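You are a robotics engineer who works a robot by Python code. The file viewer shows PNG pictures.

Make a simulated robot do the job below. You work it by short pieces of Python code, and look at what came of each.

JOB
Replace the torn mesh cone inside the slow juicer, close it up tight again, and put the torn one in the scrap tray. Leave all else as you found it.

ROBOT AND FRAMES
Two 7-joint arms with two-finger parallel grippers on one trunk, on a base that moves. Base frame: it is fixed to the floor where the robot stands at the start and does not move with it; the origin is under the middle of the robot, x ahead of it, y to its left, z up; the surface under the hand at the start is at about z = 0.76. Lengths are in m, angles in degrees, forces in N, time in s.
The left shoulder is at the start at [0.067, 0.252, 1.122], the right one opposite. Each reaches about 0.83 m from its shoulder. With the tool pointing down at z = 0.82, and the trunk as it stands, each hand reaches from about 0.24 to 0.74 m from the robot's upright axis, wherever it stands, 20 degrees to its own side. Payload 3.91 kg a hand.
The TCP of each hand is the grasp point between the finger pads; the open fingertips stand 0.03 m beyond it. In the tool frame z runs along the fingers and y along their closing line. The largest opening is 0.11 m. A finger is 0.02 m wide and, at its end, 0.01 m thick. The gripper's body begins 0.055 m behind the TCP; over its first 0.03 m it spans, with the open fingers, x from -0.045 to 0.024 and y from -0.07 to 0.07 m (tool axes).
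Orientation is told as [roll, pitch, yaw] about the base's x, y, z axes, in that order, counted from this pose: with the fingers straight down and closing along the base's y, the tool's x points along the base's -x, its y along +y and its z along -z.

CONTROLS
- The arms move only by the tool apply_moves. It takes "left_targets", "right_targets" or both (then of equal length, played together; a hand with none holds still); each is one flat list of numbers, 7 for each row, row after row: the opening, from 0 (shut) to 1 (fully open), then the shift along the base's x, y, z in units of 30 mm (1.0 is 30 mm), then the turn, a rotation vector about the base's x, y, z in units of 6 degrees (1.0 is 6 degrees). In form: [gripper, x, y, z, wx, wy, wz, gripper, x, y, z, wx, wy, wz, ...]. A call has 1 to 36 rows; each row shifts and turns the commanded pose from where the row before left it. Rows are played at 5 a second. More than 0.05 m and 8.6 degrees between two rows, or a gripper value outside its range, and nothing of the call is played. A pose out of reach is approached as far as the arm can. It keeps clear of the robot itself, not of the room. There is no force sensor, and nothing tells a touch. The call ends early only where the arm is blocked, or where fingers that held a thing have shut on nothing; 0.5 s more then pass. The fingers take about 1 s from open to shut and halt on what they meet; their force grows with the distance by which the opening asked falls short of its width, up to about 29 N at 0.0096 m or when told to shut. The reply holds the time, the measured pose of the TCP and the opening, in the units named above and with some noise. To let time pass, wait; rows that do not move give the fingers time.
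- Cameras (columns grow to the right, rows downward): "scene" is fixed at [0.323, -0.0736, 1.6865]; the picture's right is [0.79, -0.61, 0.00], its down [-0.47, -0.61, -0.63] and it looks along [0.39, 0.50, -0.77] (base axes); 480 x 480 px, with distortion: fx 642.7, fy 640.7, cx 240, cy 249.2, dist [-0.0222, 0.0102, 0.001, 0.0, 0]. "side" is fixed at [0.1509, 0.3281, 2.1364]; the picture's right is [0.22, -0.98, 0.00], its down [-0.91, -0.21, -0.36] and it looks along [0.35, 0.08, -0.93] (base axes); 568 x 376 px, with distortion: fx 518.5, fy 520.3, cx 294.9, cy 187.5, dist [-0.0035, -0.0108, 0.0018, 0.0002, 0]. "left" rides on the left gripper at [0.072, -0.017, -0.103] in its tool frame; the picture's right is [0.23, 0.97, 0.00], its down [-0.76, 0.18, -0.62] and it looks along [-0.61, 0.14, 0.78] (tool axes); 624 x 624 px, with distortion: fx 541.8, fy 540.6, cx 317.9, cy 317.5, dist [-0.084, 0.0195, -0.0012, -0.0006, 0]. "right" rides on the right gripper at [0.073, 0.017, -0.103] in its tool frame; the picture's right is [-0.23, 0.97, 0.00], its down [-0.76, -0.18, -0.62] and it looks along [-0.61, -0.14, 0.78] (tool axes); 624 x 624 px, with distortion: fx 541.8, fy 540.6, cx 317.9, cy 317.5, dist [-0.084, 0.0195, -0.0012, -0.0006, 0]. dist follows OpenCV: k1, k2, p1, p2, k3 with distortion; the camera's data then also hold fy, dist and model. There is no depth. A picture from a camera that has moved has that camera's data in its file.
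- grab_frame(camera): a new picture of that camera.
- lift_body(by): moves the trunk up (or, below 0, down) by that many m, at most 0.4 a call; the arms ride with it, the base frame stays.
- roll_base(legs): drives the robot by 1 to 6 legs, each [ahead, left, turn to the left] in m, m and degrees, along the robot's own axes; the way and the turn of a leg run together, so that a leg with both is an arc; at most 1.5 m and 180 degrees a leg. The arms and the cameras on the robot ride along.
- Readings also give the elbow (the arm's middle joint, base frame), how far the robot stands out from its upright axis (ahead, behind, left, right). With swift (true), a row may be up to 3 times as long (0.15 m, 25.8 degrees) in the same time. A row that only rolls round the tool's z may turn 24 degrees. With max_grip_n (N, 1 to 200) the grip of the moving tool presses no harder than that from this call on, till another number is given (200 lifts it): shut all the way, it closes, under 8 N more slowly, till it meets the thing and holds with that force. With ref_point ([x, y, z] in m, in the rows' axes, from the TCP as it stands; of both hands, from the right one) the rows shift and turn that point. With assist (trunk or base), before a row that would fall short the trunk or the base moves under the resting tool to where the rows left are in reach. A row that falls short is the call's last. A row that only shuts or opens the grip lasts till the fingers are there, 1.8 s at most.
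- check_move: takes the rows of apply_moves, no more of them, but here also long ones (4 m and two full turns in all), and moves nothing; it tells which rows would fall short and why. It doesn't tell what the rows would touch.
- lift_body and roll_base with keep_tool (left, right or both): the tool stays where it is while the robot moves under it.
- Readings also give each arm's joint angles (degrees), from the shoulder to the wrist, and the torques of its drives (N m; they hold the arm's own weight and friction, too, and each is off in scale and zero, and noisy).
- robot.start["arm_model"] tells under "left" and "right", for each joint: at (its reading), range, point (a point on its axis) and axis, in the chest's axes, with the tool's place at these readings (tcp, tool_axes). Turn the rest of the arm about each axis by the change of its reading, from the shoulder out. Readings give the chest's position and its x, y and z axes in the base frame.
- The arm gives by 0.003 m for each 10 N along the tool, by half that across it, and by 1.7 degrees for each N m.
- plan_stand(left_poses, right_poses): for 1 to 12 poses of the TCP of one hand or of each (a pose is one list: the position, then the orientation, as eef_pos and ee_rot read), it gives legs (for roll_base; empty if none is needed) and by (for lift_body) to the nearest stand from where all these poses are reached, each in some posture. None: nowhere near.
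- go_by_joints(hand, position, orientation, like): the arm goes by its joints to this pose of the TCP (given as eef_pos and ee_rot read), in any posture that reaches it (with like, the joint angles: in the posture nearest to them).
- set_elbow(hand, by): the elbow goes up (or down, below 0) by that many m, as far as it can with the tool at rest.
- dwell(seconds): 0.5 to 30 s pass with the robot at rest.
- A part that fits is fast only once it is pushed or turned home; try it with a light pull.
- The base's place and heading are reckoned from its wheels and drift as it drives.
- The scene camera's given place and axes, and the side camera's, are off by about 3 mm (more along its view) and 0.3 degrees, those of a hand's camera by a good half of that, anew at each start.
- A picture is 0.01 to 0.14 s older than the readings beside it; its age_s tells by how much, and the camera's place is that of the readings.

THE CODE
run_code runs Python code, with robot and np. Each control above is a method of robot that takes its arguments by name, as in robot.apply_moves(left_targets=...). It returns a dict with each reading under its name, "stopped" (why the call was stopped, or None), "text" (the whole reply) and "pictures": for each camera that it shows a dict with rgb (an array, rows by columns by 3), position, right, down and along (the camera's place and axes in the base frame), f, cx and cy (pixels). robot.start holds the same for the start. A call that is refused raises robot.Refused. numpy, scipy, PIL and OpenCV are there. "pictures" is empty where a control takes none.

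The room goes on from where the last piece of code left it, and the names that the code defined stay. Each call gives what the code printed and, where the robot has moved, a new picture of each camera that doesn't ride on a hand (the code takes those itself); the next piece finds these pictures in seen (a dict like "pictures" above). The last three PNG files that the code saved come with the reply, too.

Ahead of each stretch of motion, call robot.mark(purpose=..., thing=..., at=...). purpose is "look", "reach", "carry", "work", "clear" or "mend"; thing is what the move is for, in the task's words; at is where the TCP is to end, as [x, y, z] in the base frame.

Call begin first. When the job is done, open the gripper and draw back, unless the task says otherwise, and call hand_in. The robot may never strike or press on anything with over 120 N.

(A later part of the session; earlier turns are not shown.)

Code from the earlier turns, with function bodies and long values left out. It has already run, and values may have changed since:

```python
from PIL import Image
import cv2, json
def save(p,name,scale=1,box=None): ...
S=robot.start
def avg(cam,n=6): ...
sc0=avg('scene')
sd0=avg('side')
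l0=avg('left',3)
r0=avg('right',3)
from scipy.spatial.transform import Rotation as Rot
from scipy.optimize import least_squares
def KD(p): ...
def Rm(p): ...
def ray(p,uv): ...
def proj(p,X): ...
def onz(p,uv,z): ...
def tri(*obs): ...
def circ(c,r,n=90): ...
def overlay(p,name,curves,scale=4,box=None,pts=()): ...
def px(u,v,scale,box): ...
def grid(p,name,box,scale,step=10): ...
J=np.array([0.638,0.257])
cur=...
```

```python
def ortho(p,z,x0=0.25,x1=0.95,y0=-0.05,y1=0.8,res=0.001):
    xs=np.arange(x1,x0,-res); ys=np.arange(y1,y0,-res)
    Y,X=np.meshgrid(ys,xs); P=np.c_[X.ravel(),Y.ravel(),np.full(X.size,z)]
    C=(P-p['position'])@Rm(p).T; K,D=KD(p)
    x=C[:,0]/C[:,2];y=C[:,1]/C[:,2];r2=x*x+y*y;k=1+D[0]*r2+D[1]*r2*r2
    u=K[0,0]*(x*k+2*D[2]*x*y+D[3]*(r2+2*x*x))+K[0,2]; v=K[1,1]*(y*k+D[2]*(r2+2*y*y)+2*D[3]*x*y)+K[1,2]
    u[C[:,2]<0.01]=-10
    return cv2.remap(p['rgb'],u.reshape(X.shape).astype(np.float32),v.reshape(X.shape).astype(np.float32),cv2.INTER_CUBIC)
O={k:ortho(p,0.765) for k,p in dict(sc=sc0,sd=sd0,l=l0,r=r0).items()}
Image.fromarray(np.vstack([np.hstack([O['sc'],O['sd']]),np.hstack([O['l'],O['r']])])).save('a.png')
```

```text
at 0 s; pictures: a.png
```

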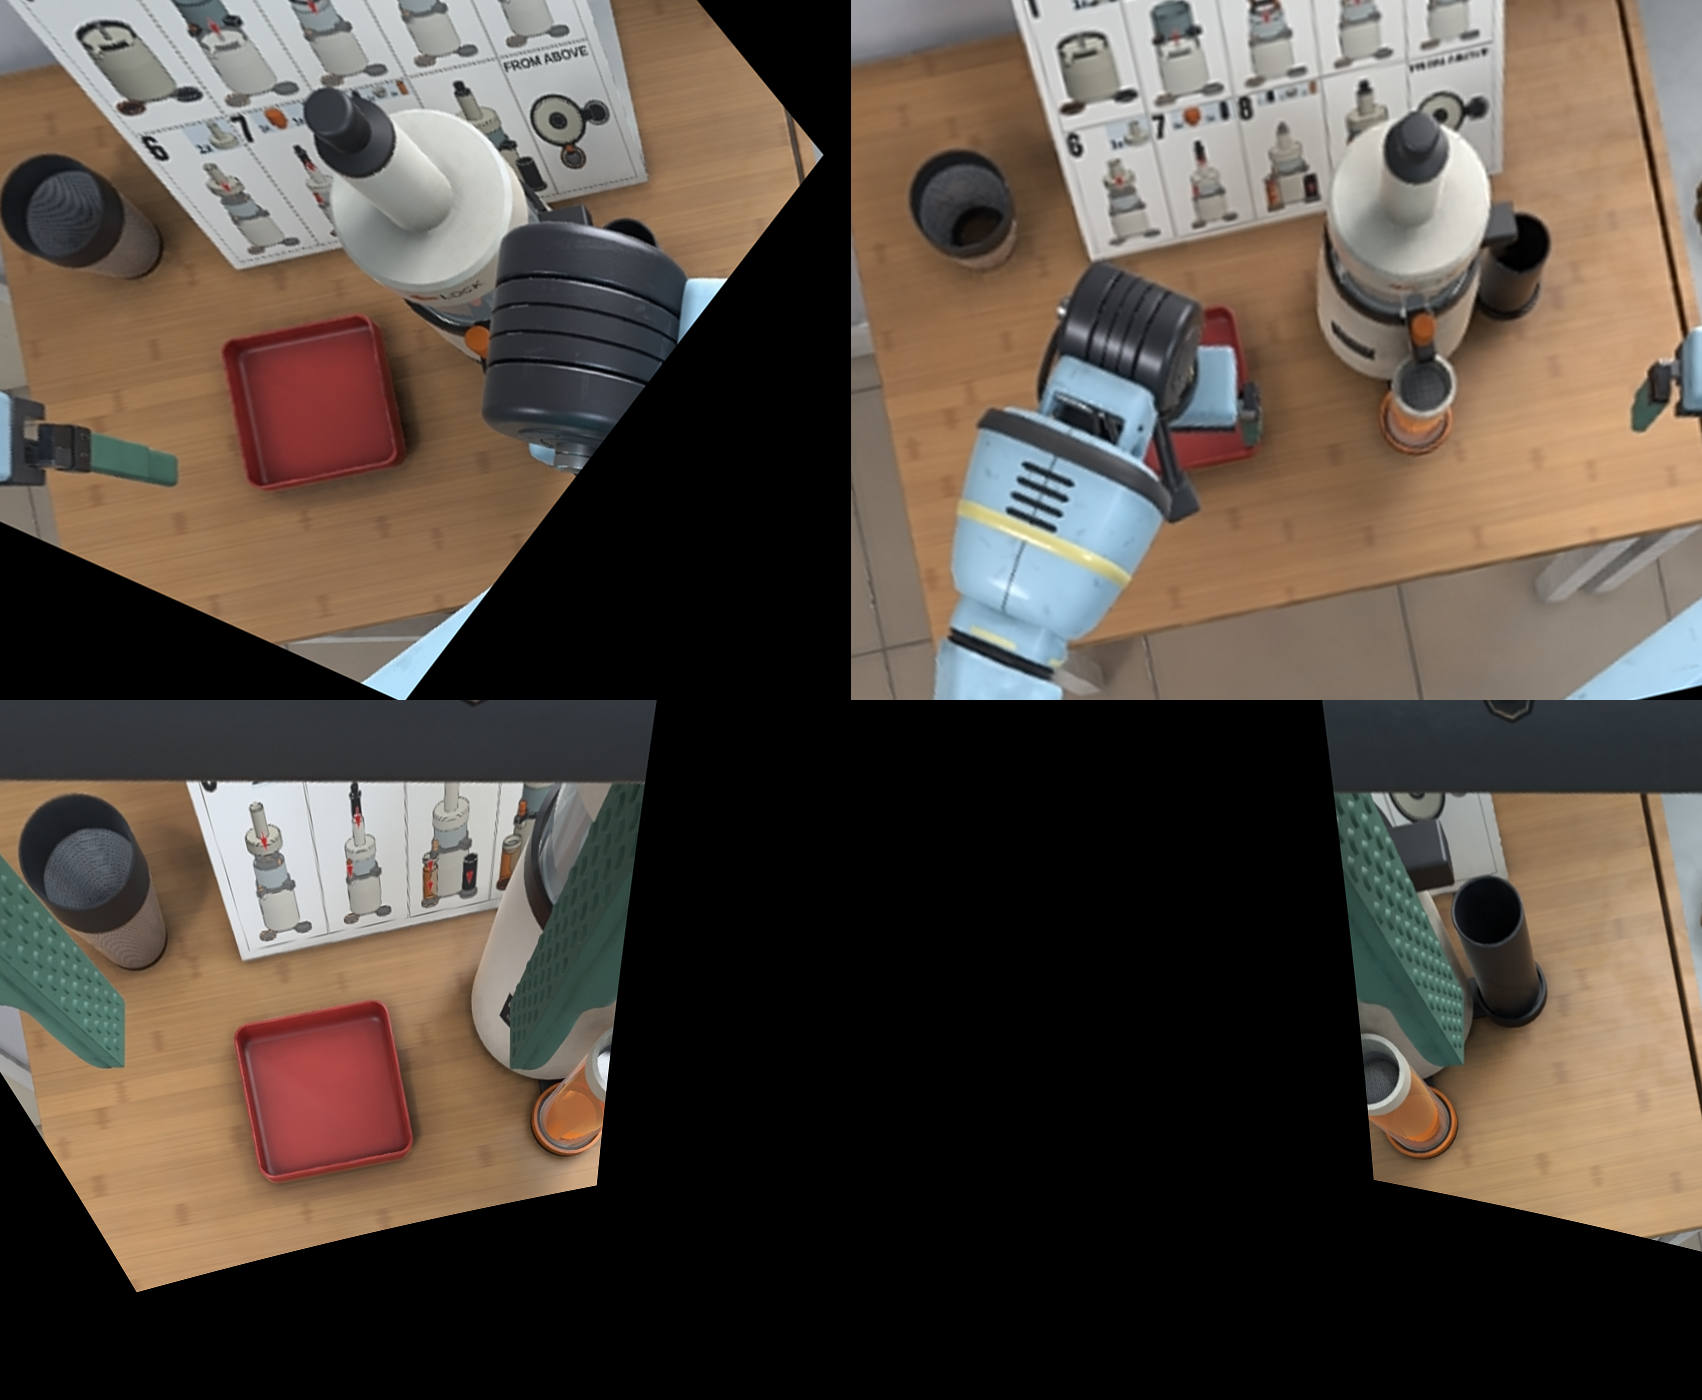

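```python
def projN(p,P):
    C=(np.atleast_2d(P)-p['position'])@Rm(p).T; K,D=KD(p)
    x=C[:,0]/C[:,2];y=C[:,1]/C[:,2];r2=x*x+y*y;k=1+D[0]*r2+D[1]*r2*r2
    u=K[0,0]*(x*k+2*D[2]*x*y+D[3]*(r2+2*x*x))+K[0,2]; v=K[1,1]*(y*k+D[2]*(r2+2*y*y)+2*D[3]*x*y)+K[1,2]
    u=np.where((C[:,2]<0.01)|(r2>1.5),-1000,u)
    return np.c_[u,v]
def plane_img(p,o,a,b,na,nb):
    A,B=np.meshgrid(np.arange(na),np.arange(nb)); P=o+A.reshape(-1,1)*a+B.reshape(-1,1)*b
    uv=projN(p,P).astype(np.float32)
    return cv2.remap(p['rgb'],uv[:,0].reshape(A.shape),uv[:,1].reshape(A.shape),cv2.INTER_CUBIC)
def woodmask(im):
    h=cv2.cvtColor(im,cv2.COLOR_RGB2HSV); return (h[...,0]>=9)&(h[...,0]<=20)&(h[...,1]>70)&(h[...,1]<160)&(h[...,2]>70)
def hp(im,s1=1.5,s2=8):
    g=np.log(cv2.cvtColor(im,cv2.COLOR_RGB2GRAY).astype(np.float32)+10); return cv2.GaussianBlur(g,(0,0),s1)-cv2.GaussianBlur(g,(0,0),s2)
def match_plane(pa,pb,o,a,b,na,nb,maskf,h=25,s=16,step=25,thr=0.7):
    A=plane_img(pa,o,a,b,na,nb);B=plane_img(pb,o,a,b,na,nb)
    ma,mb=maskf(A),maskf(B);ga,gb=hp(A),hp(B);out=[]
    for j in range(h+s,nb-h-s,step):
        for i in range(h+s,na-h-s,step):
            e=h+6
            if ma[j-e:j+e,i-e:i+e].mean()<0.995 or mb[j-e:j+e,i-e:i+e].mean()<0.995: continue
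            r=cv2.matchTemplate(gb[j-h-s:j+h+s+1,i-h-s:i+h+s+1],ga[j-h:j+h+1,i-h:i+h+1],cv2.TM_CCOEFF_NORMED)
            _,m,_,(x,y)=cv2.minMaxLoc(r)
            if m<thr or min(x,y)<1 or max(x,y)>2*s-1: continue
            cx=2*r[y,x]-r[y,x-1]-r[y,x+1]; cy=2*r[y,x]-r[y-1,x]-r[y+1,x]
            if min(cx,cy)<0.012: continue
            dx=x-s+0.5*(r[y,x+1]-r[y,x-1])/cx; dy=y-s+0.5*(r[y+1,x]-r[y-1,x])/cy
            out.append((projN(pa,o+i*a+j*b)[0],projN(pb,o+(i+dx)*a+(j+dy)*b)[0],m,(i,j,round(dx,1),round(dy,1))))
    return out
cams=dict(sc=sc0,sd=sd0,l=l0,r=r0)
To=np.array([0.95,0.8,0.768]);Ta=np.array([0,-0.001,0]);Tb=np.array([-0.001,0,0])
M={}
for a,b in [('sc','sd'),('l','sc'),('l','sd'),('r','sd'),('r','sc')]:
    M[a,b]=match_plane(cams[a],cams[b],To,Ta,Tb,850,700,woodmask,h=20,step=20)
    print(a,b,len(M[a,b]),[(m[3],round(m[2],2)) for m in M[a,b]][::4])
```

```text
sc sd 54 [((696, 76, np.float32(-1.5), np.float32(-8.2)), 0.84), ((56, 116, np.float32(-0.2), np.float32(-8.6)), 0.94), ((736, 136, np.float32(-0.1), np.float32(-8.3)), 0.83), ((736, 176, np.float32(-1.0), np.float32(-8.3)), 0.86), ((96, 336, np.float32(-0.7), np.float32(-8.5)), 0.85), ((96, 356, np.float32(-0.4), np.float32(-8.8)), 0.77), ((96, 376, np.float32(-1.9), np.float32(-8.2)), 0.9), ((96, 396, np.float32(-0.8), np.float32(-8.4)), 0.88), ((456, 476, np.float32(-1.2), np.float32(-7.8)), 0.88), ((396, 516, np.float32(-1.3), np.float32(-7.8)), 0.97), ((376, 536, np.float32(-0.9), np.float32(-7.6)), 0.94), ((456, 536, np.float32(-1.4), np.float32(-7.6)), 0.96), ((436, 556, np.float32(-1.4), np.float32(-7.7)), 0.95), ((316, 596, np.float32(-1.5), np.float32(-7.8)), 0.96)]
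l sc 25 [((196, 276, np.float32(-2.7), np.float32(7.3)), 0.94), ((176, 316, np.float32(-2.2), np.float32(7.2)), 0.93), ((196, 336, np.float32(-4.7), np.float32(7.9)), 0.91), ((136, 396, np.float32(-2.6), np.float32(8.2)), 0.91), ((456, 456, np.float32(0.9), np.float32(6.2)), 0.86), ((176, 516, np.float32(-1.2), np.float32(8.6)), 0.98), ((196, 536, np.float32(-0.7), np.float32(8.3)), 0.84)]
l sd 20 [((436, 296, np.float32(-3.9), np.float32(-1.2)), 0.81), ((156, 336, np.float32(-3.3), np.float32(-0.7)), 0.92), ((436, 376, np.float32(-5.2), np.float32(-1.2)), 0.85), ((76, 416, np.float32(-10.5), np.float32(1.6)), 0.8), ((496, 436, np.float32(-0.6), np.float32(-1.8)), 0.84)]
r sd 57 [((716, 136, np.float32(-8.7), np.float32(-10.3)), 0.82), ((736, 156, np.float32(-8.3), np.float32(-10.1)), 0.89), ((736, 196, np.float32(-7.6), np.float32(-9.9)), 0.87), ((776, 216, np.float32(-7.1), np.float32(-9.1)), 0.98), ((736, 256, np.float32(-4.6), np.float32(-9.2)), 0.77), ((756, 276, np.float32(-6.9), np.float32(-8.2)), 0.96), ((776, 296, np.float32(-6.7), np.float32(-8.0)), 0.94), ((796, 316, np.float32(-6.1), np.float32(-8.2)), 0.97), ((696, 356, np.float32(-6.8), np.float32(-7.1)), 0.89), ((696, 376, np.float32(-7.2), np.float32(-6.9)), 0.96), ((696, 396, np.float32(-7.3), np.float32(-6.4)), 0.93), ((716, 436, np.float32(-7.6), np.float32(-5.9)), 0.86), ((716, 456, np.float32(-7.2), np.float32(-5.4)), 0.94), ((716, 476, np.float32(-7.4), np.float32(-5.2)), 0.92), ((796, 476, np.float32(-4.5), np.float32(-5.8)), 0.88)]
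r sc 8 [((716, 136, np.float32(-8.2), np.float32(-2.2)), 0.95), ((736, 176, np.float32(-6.9), np.float32(-1.7)), 0.95)]
at 0 s; pictures: none, as the robot has not moved
```

```python
def adj(p,x):
    # x: translation (cam axes), rotvec (cam axes)
    q=dict(p);R=Rm(p); q['position']=np.array(p['position'])+R.T@x[:3]
    R2=Rot.from_rotvec(x[3:6]).as_matrix().T@R; q['right'],q['down'],q['along']=R2; return q
TL,TR,BL,BR=np.array([0.8294,0.5906,1.0302]),np.array([0.9212,0.1822,1.026]),np.array([0.6809,0.5569,0.7762]),np.array([0.7702,0.1505,0.7732])
ca=(TR-TL)/420;cb=(BL-TL)/300
def cardmask(im):
    return np.ones(im.shape[:2],bool)
MC={}
for a,b in [('sc','sd'),('l','sc'),('l','sd')]:
    mm=match_plane(cams[a],cams[b],TL,ca,cb,420,300,cardmask,h=18,s=14,step=25,thr=0.88)
    MC[a,b]=mm; print(a,b,[(tuple(float(x) for x in np.round(m[3],1)),round(m[2],2)) for m in mm][::3])
free=[('sc','sd',px(492,145,6,(200,230)),px(695,473,5,(240,60))),('sc','sd',px(198,885,6,(200,230)),px(642,786,5,(240,60)))]
for (a,b),mm in MC.items(): free+=[(a,b,m[0],m[1]) for m in mm]
names=['sc','sd','l','r']
sig={'sc':[.003,.003,.005]+[np.radians(.3)]*3,'sd':[.003,.003,.005]+[np.radians(.3)]*3,'l':[.0017]*3+[np.radians(.17)]*3,'r':[.0017]*3+[np.radians(.17)]*3}
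def res(x):
    C={n:adj(cams[n],x[6*i:6*i+6]) for i,n in enumerate(names)};z=x[24];r=[]
    for i,n in enumerate(names): r+=list(x[6*i:6*i+6]/np.array(sig[n]))
    for (a,b),mm in M.items():
        for m in mm:
            if m[2]<0.88: continue
            d=(onz(C[a],m[0],z)-onz(C[b],m[1],z))[:2]/np.array([0.0006,0.0012]); r+=list(d)
    for a,b,ua,ub in free:
        o1,d1=ray(C[a],ua);o2,d2=ray(C[b],ub);n=np.cross(d1,d2);r.append((o1-o2)@n/np.linalg.norm(n)/0.0007)
    return np.array(r)
x0=np.zeros(25);x0[24]=0.765
sol=least_squares(res,x0,loss='soft_l1',f_scale=1.5,x_scale=0.003)
X=sol.x;print(X[24],np.std(sol.fun))
cov=np.linalg.inv(sol.jac.T@sol.jac);print(np.sqrt(cov[24,24]))
CAL={n:X[6*i:6*i+6] for i,n in enumerate(names)}
for n in names: print(n,CAL[n][:3],np.degrees(CAL[n][3:]))
C={n:adj(cams[n],CAL[n]) for n in names}
print('pusher top',tri((C['sc'],px(492,145,6,(200,230))),(C['sd'],px(695,473,5,(240,60)))))
print('plug top',tri((C['sc'],px(198,885,6,(200,230))),(C['sd'],px(642,786,5,(240,60)))))
print('cone top',tri((C['sc'],px(384,253,8,(110,160))),(C['l'],px(360,502,5,(400,300))),(C['sd'],px(210,251,3,(150,60)))))
```

```text
sc sd [((32.0, 32.0, 4.0, -6.6), 0.97), ((107.0, 32.0, 3.8, -6.6), 0.97), ((182.0, 32.0, 3.8, -6.2), 0.98), ((257.0, 32.0, 3.5, -6.2), 0.96), ((332.0, 32.0, 3.4, -6.3), 0.97), ((32.0, 57.0, 3.8, -6.9), 0.98), ((107.0, 57.0, 3.8, -6.8), 0.97), ((182.0, 57.0, 3.7, -6.6), 0.97), ((257.0, 57.0, 3.5, -6.6), 0.96), ((332.0, 57.0, 3.4, -6.3), 0.97), ((32.0, 82.0, 3.5, -7.4), 0.97), ((107.0, 82.0, 3.7, -7.3), 0.98), ((182.0, 82.0, 3.6, -7.0), 0.96), ((257.0, 82.0, 3.2, -6.8), 0.98), ((332.0, 82.0, 2.9, -6.1), 0.99), ((32.0, 107.0, 3.7, -7.5), 0.97), ((132.0, 107.0, 3.2, -7.3), 0.98), ((207.0, 107.0, 3.4, -7.0), 0.96), ((282.0, 107.0, 3.4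, -7.0), 0.98), ((357.0, 107.0, 3.2, -6.9), 0.98), ((57.0, 132.0, 3.1, -8.0), 0.98), ((132.0, 132.0, 3.3, -7.5), 0.94), ((207.0, 132.0, 3.1, -7.3), 0.98), ((282.0, 132.0, 3.3, -7.0), 0.97), ((357.0, 132.0, 3.1, -6.9), 0.98), ((82.0, 157.0, 2.8, -8.0), 0.98), ((207.0, 157.0, 3.1, -7.9), 0.89), ((282.0, 157.0, 3.0, -7.7), 0.97), ((357.0, 157.0, 2.8, -7.3), 0.96), ((57.0, 182.0, 3.2, -8.7), 0.96), ((257.0, 182.0, 2.6, -8.3), 0.89), ((332.0, 182.0, 2.7, -7.2), 0.95), ((32.0, 207.0, 3.0, -8.3), 0.97), ((107.0, 207.0, 2.9, -8.5), 0.98), ((32.0, 232.0, 3.0, -8.8), 0.98), ((32.0, 257.0, 2.8, -8.9), 0.98)]
l sc [((32.0, 232.0, -5.0, 4.8), 0.99), ((107.0, 232.0, -4.6, 4.7), 0.96), ((82.0, 257.0, -4.8, 4.7), 0.99)]
l sd [((32.0, 232.0, -2.1, -4.0), 0.97), ((132.0, 232.0, -1.9, -3.9), 0.96), ((57.0, 257.0, -2.4, -4.1), 0.98), ((132.0, 257.0, -1.9, -4.2), 0.98), ((207.0, 257.0, -1.5, -3.8), 0.97)]
0.7608435705098635 0.3856311615877954
0.002772992134226252
sc [0.0018 0.     0.001 ] [-0.0672  0.354   0.1886]
sd [ 0.      0.0005 -0.0007] [-0.0991  0.1129  0.2248]
l [-0.0003 -0.0016  0.0006] [ 0.0782 -0.0104 -0.044 ]
r [ 0.0009  0.001  -0.001 ] [-0.0598  0.143  -0.0013]
pusher top (array([0.6399, 0.2531, 1.1267]), [3.437464816479591e-05, 3.437464816496027e-05])
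plug top (array([0.5577, 0.2387, 0.9527]), [0.0008552679843206471, 0.0008552679843205428])
cone top (array([0.7118, 0.6653, 0.849 ]), [0.0009565073070080508, 0.0011925448624251103, 0.00100042226436995])
at 0 s; pictures: none, as the robot has not moved
```

```python
ZT=0.761
CN={'scene':'sc','side':'sd','left':'l','right':'r'}
def G(cam,n=4): return adj(avg(cam,n),CAL[CN[cam]])
J=np.array([0.640,0.2535]); NC=np.array([0.712,0.6655])
cur=[circ([*J,1.126],0.0145),circ([*J,1.097],0.0255),circ([*J,1.016],0.025),circ([*J,1.011],0.067),circ([*J,0.985],0.067),circ([*J,ZT+0.005],0.075),circ([*NC,0.849],0.0475),circ([*NC,0.827],0.0475),circ([*NC,ZT],0.033)]
overlay(C['sc'],'a.png',cur,4,(80,150,380,420))
overlay(C['sd'],'b.png',cur,5,(190,110,430,270))
overlay(C['l'],'c.png',cur,2)
print('tray',[onz(C['l'],px(*uv,2,(0,0)),0.785) for uv in [(465,190),(838,198),(800,522),(478,515)]])
print('table',[onz(C['sd'],px(*uv,3,(150,60)),ZT) for uv in [(110,114),(45,700),(230,735),(953,752),(902,130)]])
print('cup',tri((C['r'],px(916,183,1.5,(0,0))),(C['sd'],px(625,888,5,(240,60)))))
print('pulp cup',tri((C['r'],px(744,430,1.5,(0,0))),(C['sd'],px(836,686,5,(240,60)))))
def P(x,y,z,yaw=0,r=0,p=0): return [float(v) for v in (x,y,z,r,p,yaw)]
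print(robot.plan_stand(left_poses=[P(*J,1.08),P(*J,1.18),P(*J,1.08,60),P(*J,0.98),P(*NC,0.84),P(0.55,0.48,0.85),P(0.42,0.6,0.86)])['text'])
print(robot.plan_stand(left_poses=[P(*J,1.15),P(*J,0.98),P(*NC,0.84),P(0.55,0.48,0.85),P(0.42,0.6,0.86)],right_poses=[P(*J,1.08),P(*J,1.18),P(*J,1.08,60)])['text'])
```

```text
tray [array([0.4914, 0.3883, 0.785 ]), array([0.4611, 0.5307, 0.785 ]), array([0.6078, 0.5632, 0.785 ]), array([0.6386, 0.4146, 0.785 ])]
table [array([0.8762, 0.8275, 0.761 ]), array([0.2992, 0.7122, 0.761 ]), array([0.3054, 0.5455, 0.761 ]), array([ 0.428 , -0.0712,  0.761 ]), array([1.0328, 0.041 , 0.761 ])]
cup (array([0.5314, 0.2315, 0.864 ]), [0.0006607127530945363, 0.0006607127530945463])
pulp cup (array([0.6627, 0.1426, 0.8643]), [0.0003417483709184477, 0.0003417483709184037])
legs: [[0.15, 0.15, 0.0], [0.0, 0.0, -15.0]]
by: 0.0
legs: [[0.15, 0.3, 0.0]]
by: 0.1
at 0 s; pictures: scene, side, a.png, b.png, c.png
```

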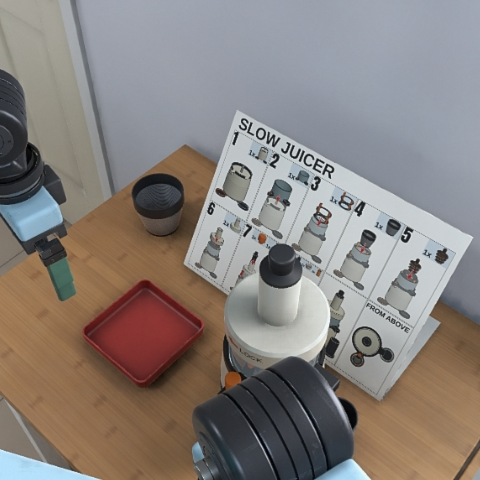

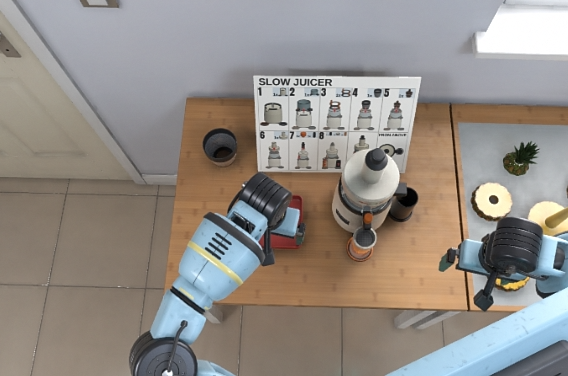

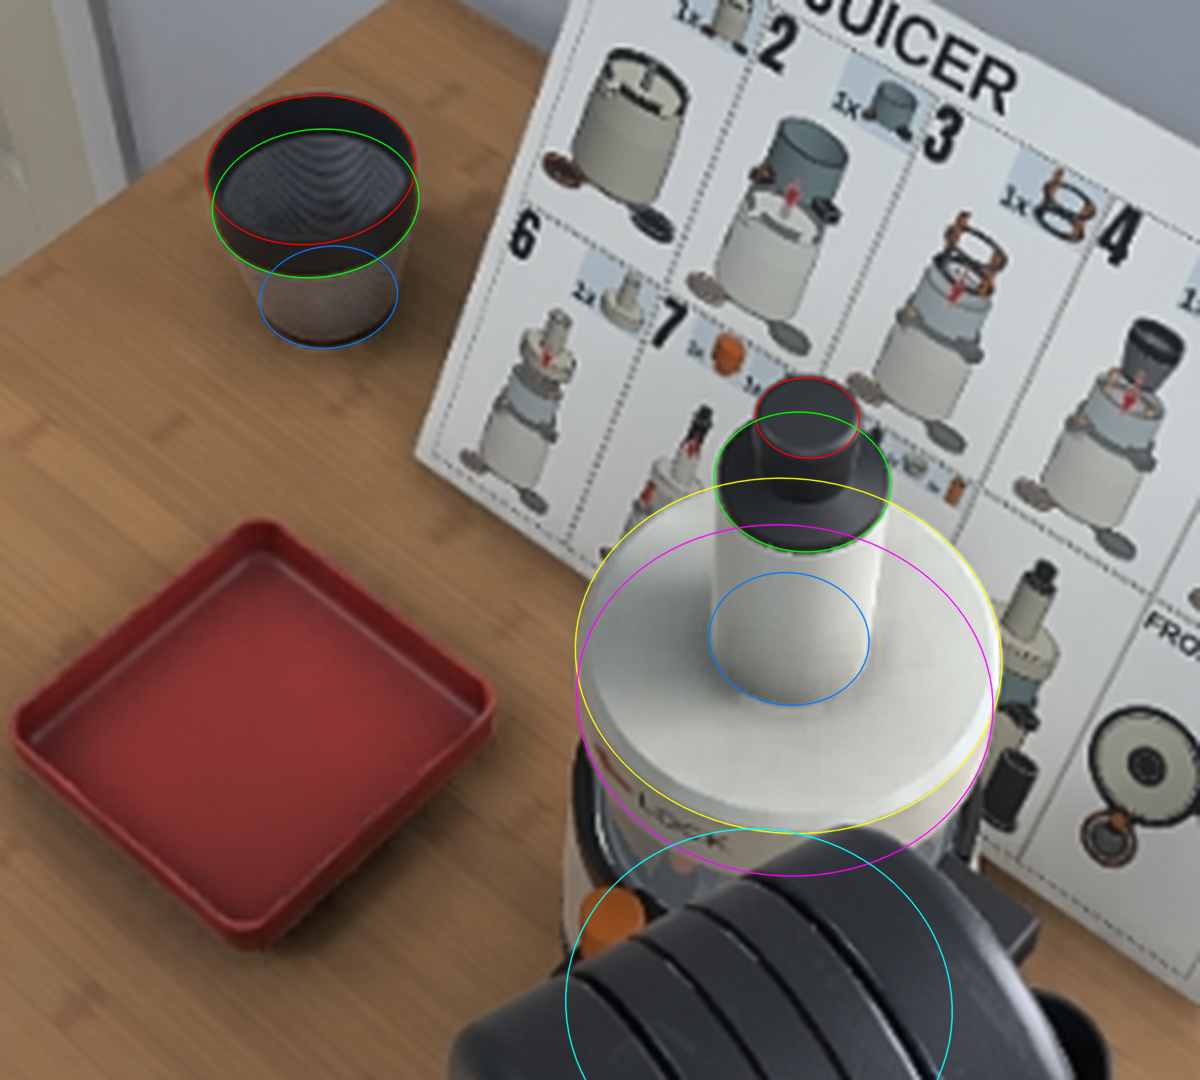

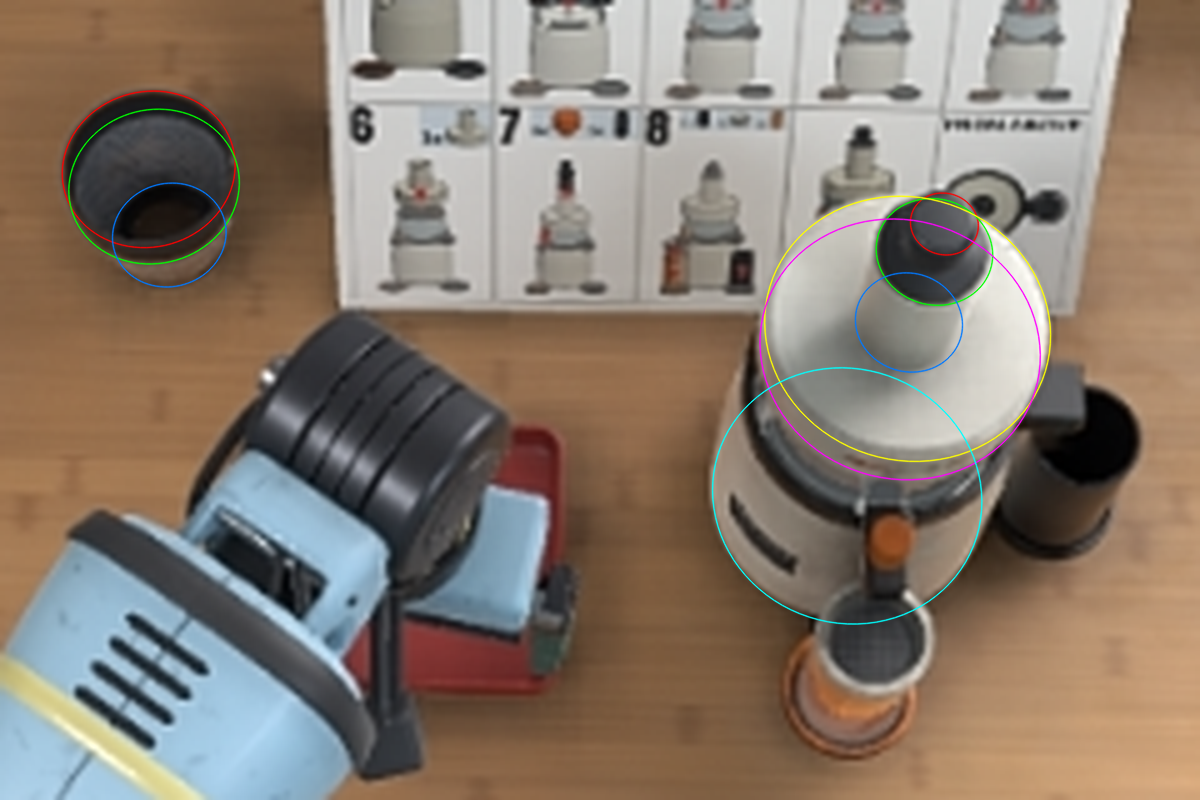

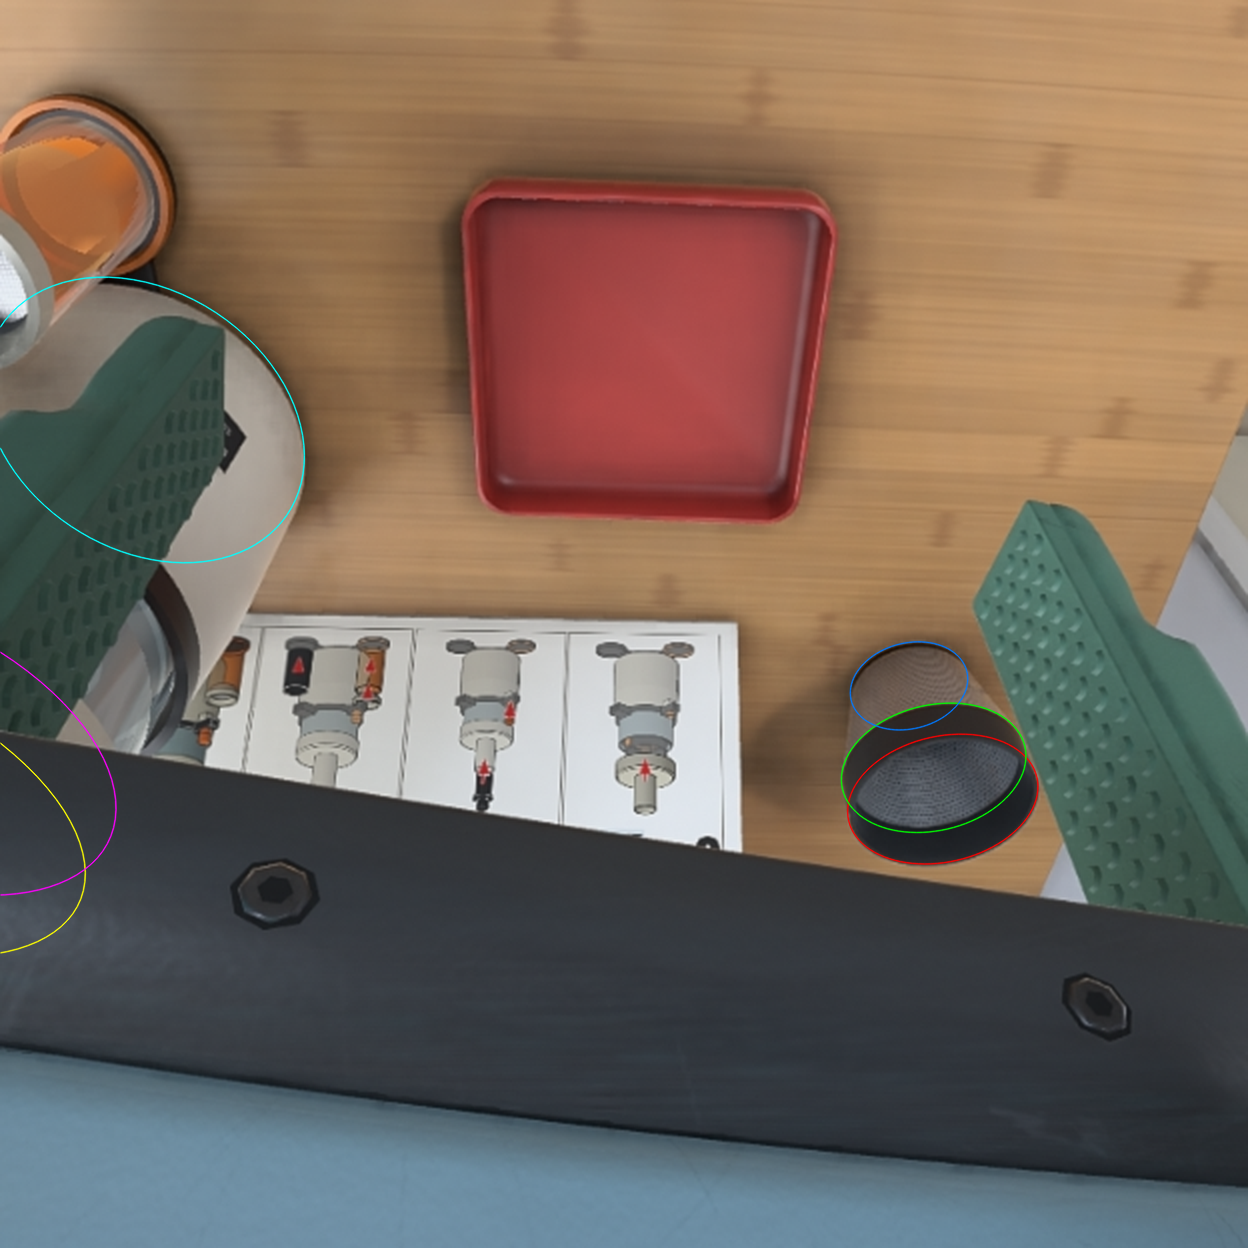

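```python
save(sd0,'a.png',3)
save(sc0,'b.png',4,(0,300,300,480))
save(r0,'c.png',4,(100,0,400,120))
def plane_of(p,a,b):
    o,d1=ray(p,a);_,d2=ray(p,b);n=np.cross(d1,d2);return n/np.linalg.norm(n),o
n2,o2=plane_of(C['sc'],(0,450),(100,479))
for uv in [(388,375),(480,330),(567,290)]:
    o,d=ray(C['sd'],uv); print(o+d*((o2-o)@n2)/(d@n2))
print([onz(C['sd'],uv,0) for uv in [(214,322),(400,327),(420,329)]])
```

```text
[0.1881 0.2183 1.4566]
[0.2663 0.1128 1.4579]
[0.3389 0.0109 1.4676]
[array([0.3145, 0.6962, 0.    ]), array([ 0.4576, -0.0353,  0.    ]), array([ 0.4673, -0.1145,  0.    ])]
at 0 s; pictures: a.png, b.png, c.png
```

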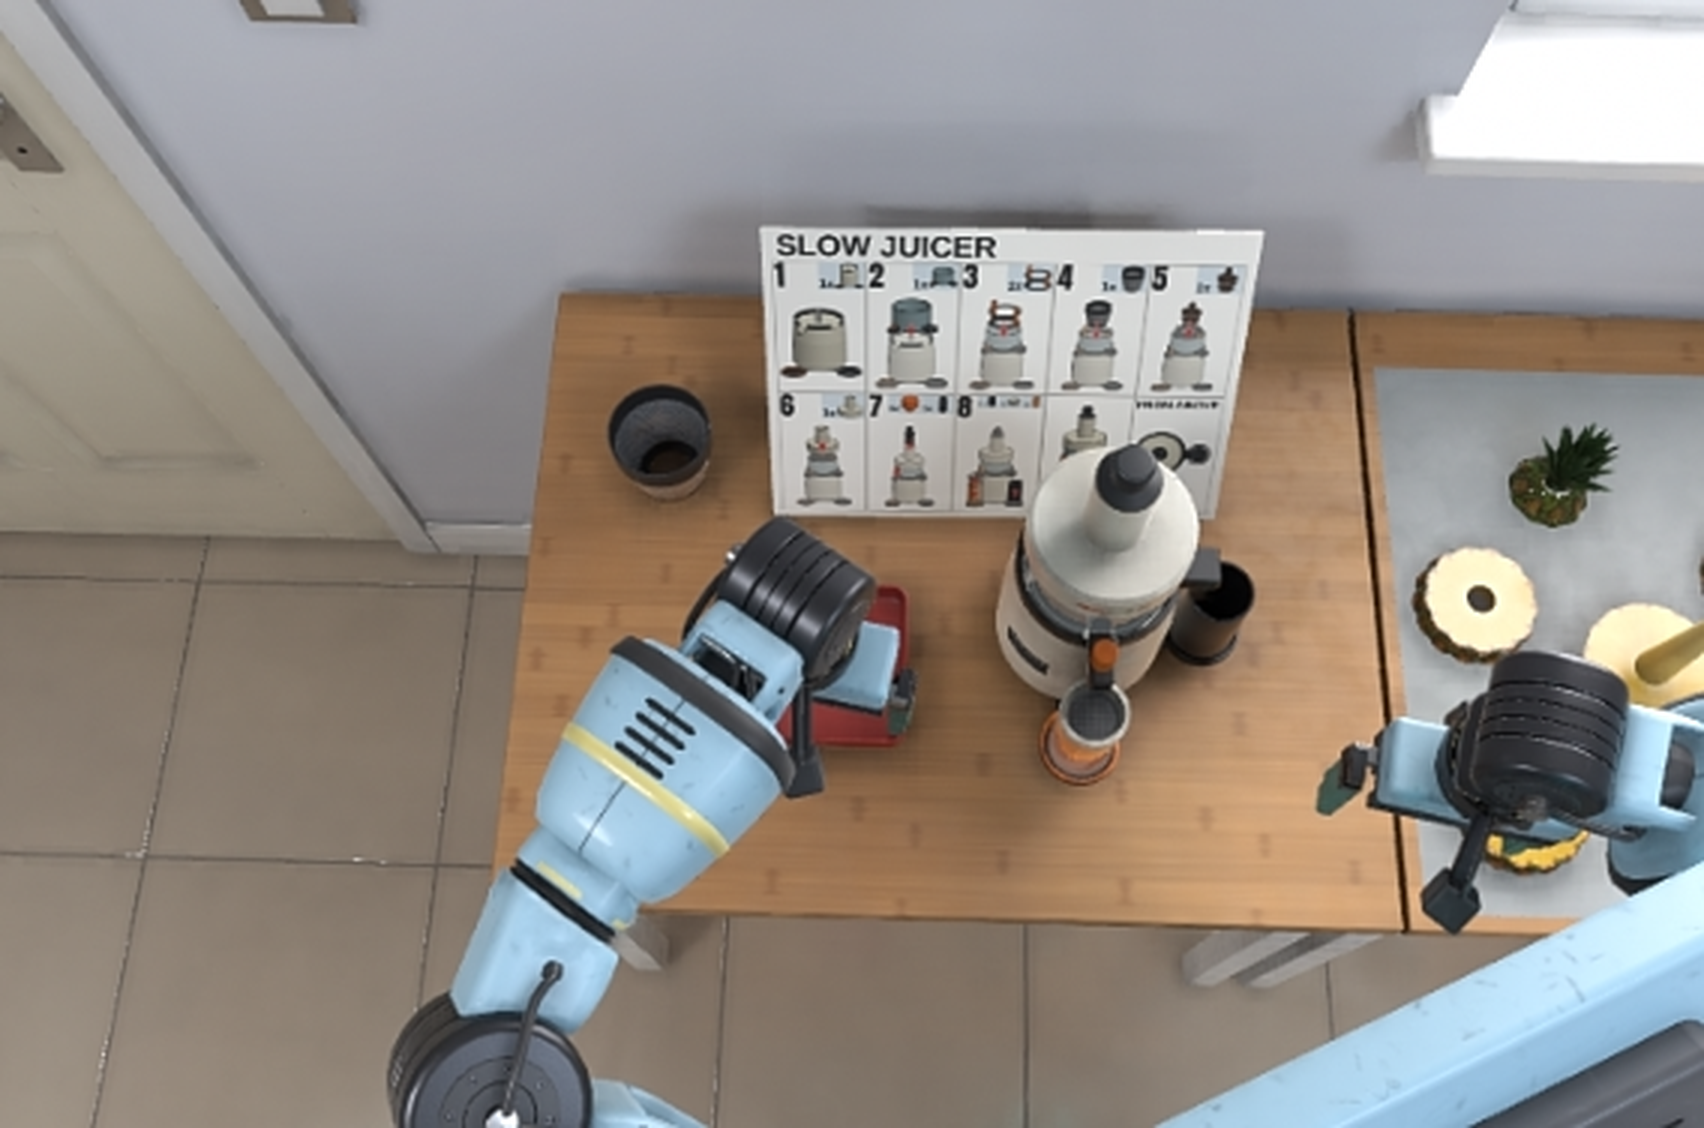

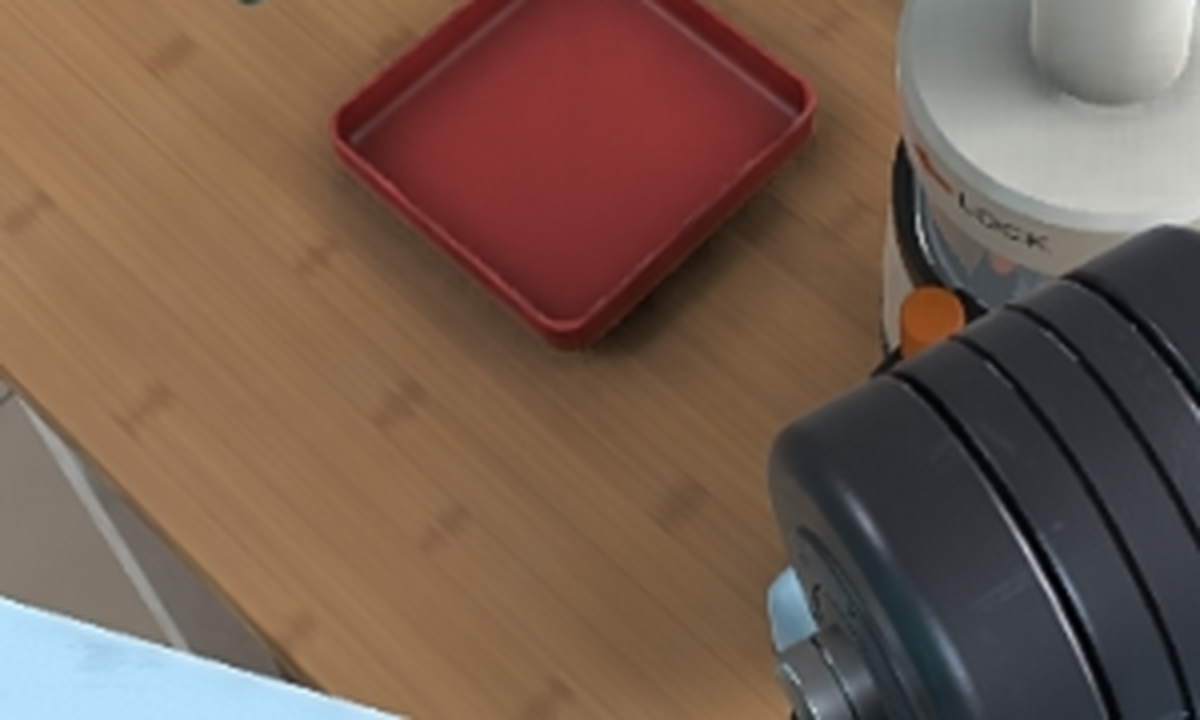

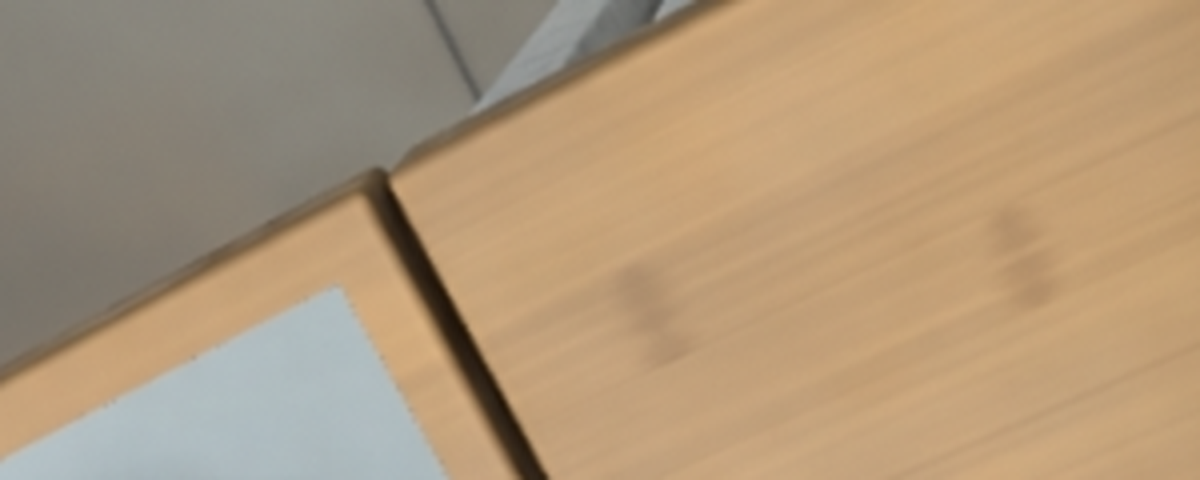

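```python
AM=S['arm_model']
R0=np.array([[-1,0,0],[0,1,0],[0,0,-1.]]).T
def Rtool(rpy): return Rot.from_euler('xyz',rpy,degrees=True).as_matrix()@R0
def fk(h,q):
    m=AM[h];R=np.eye(3);t=np.zeros(3);pts=[]
    for i in range(7):
        a=np.array(m['axis'][i]);a=a/np.linalg.norm(a);p=np.array(m['point'][i]);pts.append(R@p+t)
        Ri=Rot.from_rotvec(a*np.radians(q[i]-m['at'][i])).as_matrix()
        t=R@(p-Ri@p)+t;R=R@Ri
    return R@np.array(m['tcp'])+t,R@np.array(m['tool_axes']).T,pts
def ik(h,pos,rpy,q0,cp,cR):
    pt=cR.T@(np.array(pos)-cp);Rt=cR.T@Rtool(rpy);rg=np.array(AM[h]['range'])
    def f(q):
        p,R,_=fk(h,q);return np.r_[(p-pt)*1000,Rot.from_matrix(R@Rt.T).as_rotvec()*200,(q-q0)*0.01]
    s=least_squares(f,np.clip(q0,rg[:,0]+3.1,rg[:,1]-3.1),bounds=(rg[:,0]+3,rg[:,1]-3))
    return s.x,np.linalg.norm(s.fun[:6]),cR@fk(h,s.x)[2][3]+cp
cR=np.array(S['chest axes']).T
for B in [(0.10,0.28)]:
    cp=np.array(S['chest position'])+[*B,0]
    Lp=[P(*J,1.17,-30),P(*J,1.08,-30),P(*J,1.08,30),P(*J,1.15,15),P(0.53,0.655,0.86,15),P(*J,1.0,0),P(*J,1.12,0),P(0.43,0.33,0.86),P(*NC,0.85),P(*NC,1.05),P(*J,0.98)]
    Rp=[P(0.45,-0.02,1.05,10),P(*J,1.0,30),P(*J,1.12,30),P(0.55,0.475,0.85,45),P(0.55,0.475,1.0,45)]
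    for h,PP in (('left',Lp),('right',Rp)):
        q=np.array(S[h+'_joint angles'])
        for p in PP:
            q,e,el=ik(h,p[:3],p[3:],q,cp,cR);print(h,np.round(p,2),np.round(q),round(e,1),el)
    sh=lambda PP:[[p[0]-B[0],p[1]-B[1]]+p[2:] for p in PP]
    print(robot.plan_stand(left_poses=sh(Lp),right_poses=sh(Rp))['text'])
```

```text
left [  0.64   0.25   1.17   0.     0.   -30.  ] [-36. 144.  90. 103. 112. -72.  40.] 147.3 [0.4242 0.703  1.2493]
left [  0.64   0.25   1.08   0.     0.   -30.  ] [-46. 144.  90. 107. 103. -69.  42.] 136.4 [0.4426 0.703  1.2025]
left [ 0.64  0.25  1.08  0.    0.   30.  ] [-46. 144.  90. 107. 103. -69. 102.] 136.5 [0.4426 0.703  1.2025]
left [ 0.64  0.25  1.15  0.    0.   15.  ] [-38. 144.  90. 104. 110. -71.  85.] 144.4 [0.4288 0.703  1.2397]
left [ 0.53  0.66  0.86  0.    0.   15.  ] [-53. 108.  67. 116.  86. -75.  59.] 0.0 [0.296  0.8399 1.1291]
left [0.64 0.25 1.   0.   0.   0.  ] [-55. 144.  90. 109.  94. -67.  73.] 131.7 [0.4523 0.703  1.1543]
left [0.64 0.25 1.12 0.   0.   0.  ] [-41. 144.  90. 106. 107. -70.  71.] 140.5 [0.4352 0.703  1.2244]
left [0.43 0.33 0.86 0.   0.   0.  ] [-63. 144.  77. 134.  79. -71.  99.] 51.9 [0.4535 0.7036 1.1096]
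left [0.71 0.67 0.85 0.   0.   0.  ] [-63. 135.  76.  67.  95. -76.  21.] 0.0 [0.4226 0.7468 1.1099]
left [0.71 0.67 1.05 0.   0.   0.  ] [-45. 136.  80.  65. 100. -98.  20.] 0.0 [0.4166 0.742  1.1941]
left [0.64 0.25 0.98 0.   0.   0.  ] [-58. 144.  90. 109.  91. -67.  74.] 131.1 [0.4535 0.703  1.1417]
right [ 0.45 -0.02  1.05  0.    0.   10.  ] [ 135.   71.  -84.  133.  -70.  102. -125.] 0.0 [ 0.2968 -0.2773  1.1652]
right [ 0.64  0.25  1.    0.    0.   30.  ] [ 127.   13.  -91.   80.  -82.   93. -143.] 0.0 [ 0.4946 -0.0181  1.1707]
right [ 0.64  0.25  1.12  0.    0.   30.  ] [ 137.   10.  -85.   71.  -75.  104. -146.] 0.0 [0.482  0.0005 1.2305]
right [ 0.55  0.48  0.85  0.    0.   45.  ] [ 106.  -20.  -90.   59. -102.   86. -145.] 6.8 [0.463  0.1696 1.0584]
right [ 0.55  0.48  1.    0.    0.   45.  ] [ 128.  -20.  -90.   60.  -80.   91. -145.] 6.3 [0.465  0.1696 1.1749]
legs: [[0.075, 0.15, 0.0], [0.0, 0.0, -15.0]]
by: 0.1
at 0 s; pictures: scene, side
```

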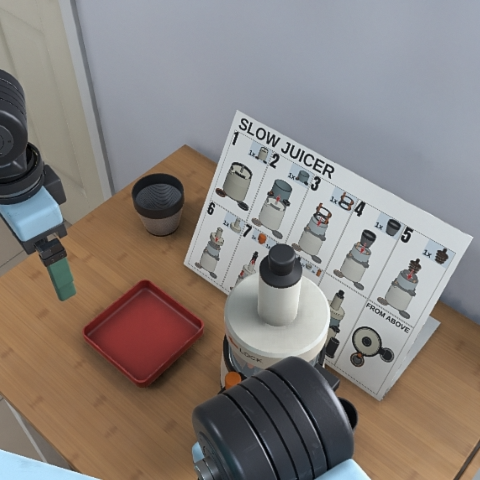

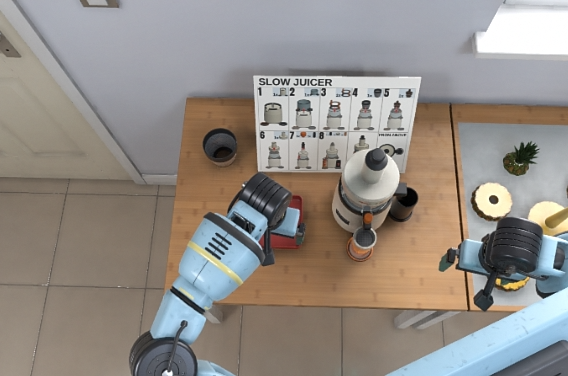

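```python
def tf(PP,B):
    c,s=np.cos(np.radians(B[2])),np.sin(np.radians(B[2]));out=[]
    for p in PP:
        dx,dy=p[0]-B[0],p[1]-B[1];out.append([c*dx+s*dy,-s*dx+c*dy,p[2],p[3],p[4],p[5]-B[2]])
    return out
def ps(**k):
    return robot.plan_stand(**k)['text'].replace('\n',' ')
for B in [(0.10,0.28,0),(0.10,0.2,0),(0.11,0.22,0),(0.12,0.3,0),(0.12,0.25,10),(0.10,0.34,-5)]:
    print(B,'L:',ps(left_poses=tf(Lp,B)),'| Rj:',ps(right_poses=tf(Rp[:3],B)),'| Rtray:',ps(right_poses=tf(Rp[3:],B)))
B=(0.10,0.28,0)
for p in Lp: print(np.round(p,2),ps(left_poses=tf([p],B)))
```

```text
(0.1, 0.28, 0) L: legs: [[0.075, 0.0, 0.0], [0.0, 0.0, -15.0]] by: 0.1 | Rj: legs: [[0.0, 0.0, 15.0]] by: 0.0 | Rtray: legs: [[0.075, 0.075, 0.0]] by: 0.0
(0.1, 0.2, 0) L: legs: [[0.075, 0.075, 0.0], [0.0, 0.0, -15.0]] by: 0.1 | Rj: legs: [[0.075, 0.15, 0.0]] by: 0.0 | Rtray: legs: [[0.075, 0.15, 0.0]] by: 0.0
(0.11, 0.22, 0) L: legs: [[0.075, 0.0, 0.0], [0.0, 0.0, -15.0]] by: 0.1 | Rj: legs: [[0.075, 0.075, 0.0]] by: -0.1 | Rtray: legs: [[0.075, 0.15, 0.0]] by: 0.0
(0.12, 0.3, 0) L: legs: [[0.075, 0.0, 0.0], [0.0, 0.0, -15.0]] by: 0.1 | Rj: legs: [[0.0, 0.075, 0.0]] by: 0.0 | Rtray: legs: [[0.0, 0.075, 0.0]] by: 0.0
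(0.12, 0.25, 10) L: legs: [[0.075, 0.0, 0.0], [0.0, 0.0, -30.0]] by: 0.1 | Rj: legs: [[0.0, 0.075, 0.0]] by: 0.0 | Rtray: legs: [[0.0, 0.0, 15.0]] by: 0.0
(0.1, 0.34, -5) L: legs: [[0.075, 0.0, 0.0], [0.0, 0.0, -15.0]] by: 0.1 | Rj: legs: [[0.075, 0.0, 0.0]] by: 0.0 | Rtray: legs: [[0.0, 0.075, 0.0]] by: 0.0
[  0.64   0.25   1.17   0.     0.   -30.  ] legs: [[0.075, -0.075, 0.0]] by: 0.1
[  0.64   0.25   1.08   0.     0.   -30.  ] legs: [[0.0, 0.0, -15.0]] by: 0.0
[ 0.64  0.25  1.08  0.    0.   30.  ] legs: [[0.0, 0.0, -15.0]] by: 0.0
[ 0.64  0.25  1.15  0.    0.   15.  ] legs: [[0.075, -0.075, 0.0]] by: 0.1
[ 0.53  0.66  0.86  0.    0.   15.  ] legs: [] by: 0.0
[0.64 0.25 1.   0.   0.   0.  ] legs: [[0.0, 0.0, -15.0]] by: 0.0
[0.64 0.25 1.12 0.   0.   0.  ] legs: [[0.0, 0.0, -15.0]] by: 0.0
[0.43 0.33 0.86 0.   0.   0.  ] legs: [] by: 0.0
[0.71 0.67 0.85 0.   0.   0.  ] legs: [[0.075, 0.0, 0.0]] by: 0.0
[0.71 0.67 1.05 0.   0.   0.  ] legs: [[0.075, 0.0, 0.0]] by: 0.0
[0.64 0.25 0.98 0.   0.   0.  ] legs: [[0.0, -0.075, 0.0]] by: 0.0
at 0 s; pictures: scene, side
```

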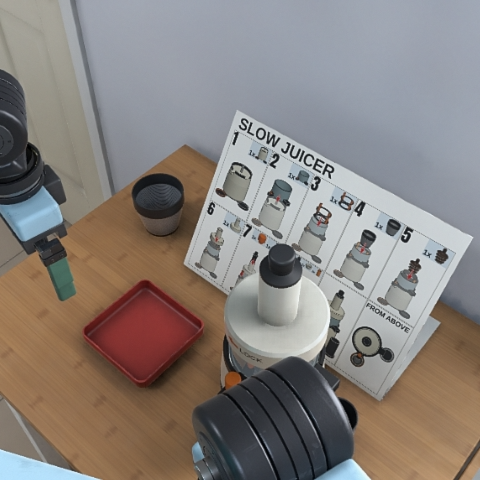

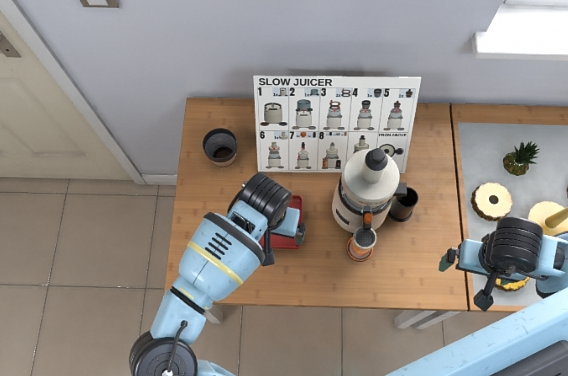

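```python
def row(p0,R_0,p1,R_1,g):
    return [float(g)]+list(map(float,(np.array(p1)-p0)/0.03))+list(map(float,np.degrees(Rot.from_matrix(R_1@R_0.T).as_rotvec())/6))
def chk(h,PP,st=None,g=1):
    st=st or S;p=np.array(st[h+'_eef_pos']);R=Rtool(st[h+'_ee_rot']);rows=[]
    for q in PP:
        R1=Rtool(q[3:]);rows+=row(p,R,q[:3],R1,g);p=np.array(q[:3]);R=R1
    try: return robot.check_move(**{h+'_targets':rows})['text']
    except robot.Refused as e: return 'REFUSED '+str(e)
mir=lambda PP:[[p[0],-p[1],p[2],-p[3],p[4],-p[5]] for p in PP]
for B in [(0.10,0.28,0),(0.13,0.30,0),(0.13,0.32,-3)]:
    print(B);print(' R:',chk('right',tf(Rp,B)));print(' L:',chk('right',mir(tf(Lp,B))))
```

```text
(0.1, 0.28, 0)
 R: right hand would fall short: row 4, 5 (row 4: the arm would meet the robot's body; short by 0.051 m and 2.0 degrees; no clear posture reaches the last pose from here; it does with the base 0.071 m ahead and 0.071 to the left; it does with the tool turned by [15.0, 0.0, 0.0] degrees about the base axes; with assist the robot looks for a place from which the rows are in reach)
 L: every row is in reach
(0.13, 0.3, 0)
 R: right hand would fall short: row 5 (row 5: the arm would meet the robot's body; short by 0.049 m and 0.0 degrees; the last pose is in reach with the trunk moved by 0.05 m; with assist the robot looks for a place from which the rows are in reach)
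 L: every row is in reach
(0.13, 0.32, -3)
 R: right hand would fall short: row 5 (row 5: the arm would meet the robot's body; short by 0.062 m and 0.0 degrees; the last pose is in reach with the trunk moved by 0.05 m; with assist the robot looks for a place from which the rows are in reach)
 L: every row is in reach
at 0 s; pictures: scene, side
```

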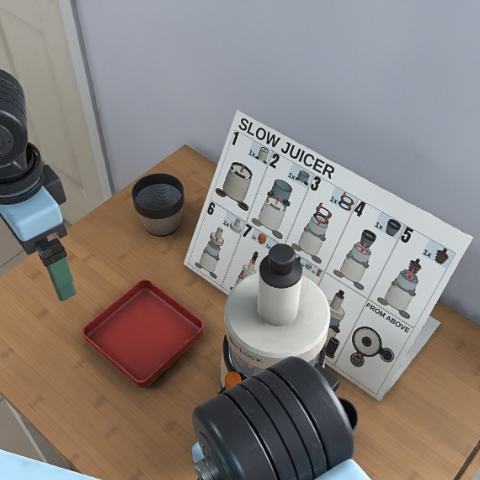

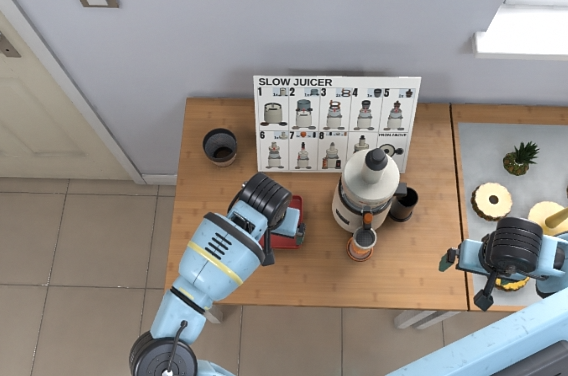

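```python
robot.mark(purpose='reach',thing='slow juicer lid',at=[0.64,0.2535,1.08])
st=robot.roll_base(legs=[[0.103,0.27,0]])
print(st['text'])
r1=G('right');l1=G('left')
overlay(r1,'a.png',cur,2);overlay(l1,'b.png',cur,2)
```

```text
time: 3.2
left_eef_pos: [0.536, 0.7066, 1.1148]
left_ee_rot: [0.0, -0.1, -0.1]
left_opening: 0.11
left_joint angles: [13.1, 118.6, 25.6, 102.3, 118.8, -91.8, 22.9]
left_joint torques: [10.2, 10.89, 6.45, -3.32, -0.03, 0.12, 0.09]
left_elbow: [0.2432, 0.8004, 1.2781]
right_eef_pos: [0.5358, 0.2969, 1.1493]
right_ee_rot: [0.0, 0.0, 0.0]
right_opening: 0.1099
right_joint angles: [142.6, 6.6, -82.0, 85.7, -66.0, 101.8, -96.7]
right_joint torques: [15.61, 2.41, 7.96, -2.24, -0.22, -0.07, -0.14]
right_elbow: [0.4723, 0.0045, 1.2629]
trunk travel left (down, up): [-0.386, 0.128]
robot x, y, heading: [0.105, 0.2641, -0.1]
stands out: [0.478, 0.296, 0.615, 0.322]
chest position: [0.1535, 0.2649, 1.1322]
chest axes: [[0.8826, -0.002, -0.4702], [0.0021, 1.0, -0.0003], [0.4702, -0.0007, 0.8826]]
at 3 s; pictures: scene, side, a.png, b.png
```

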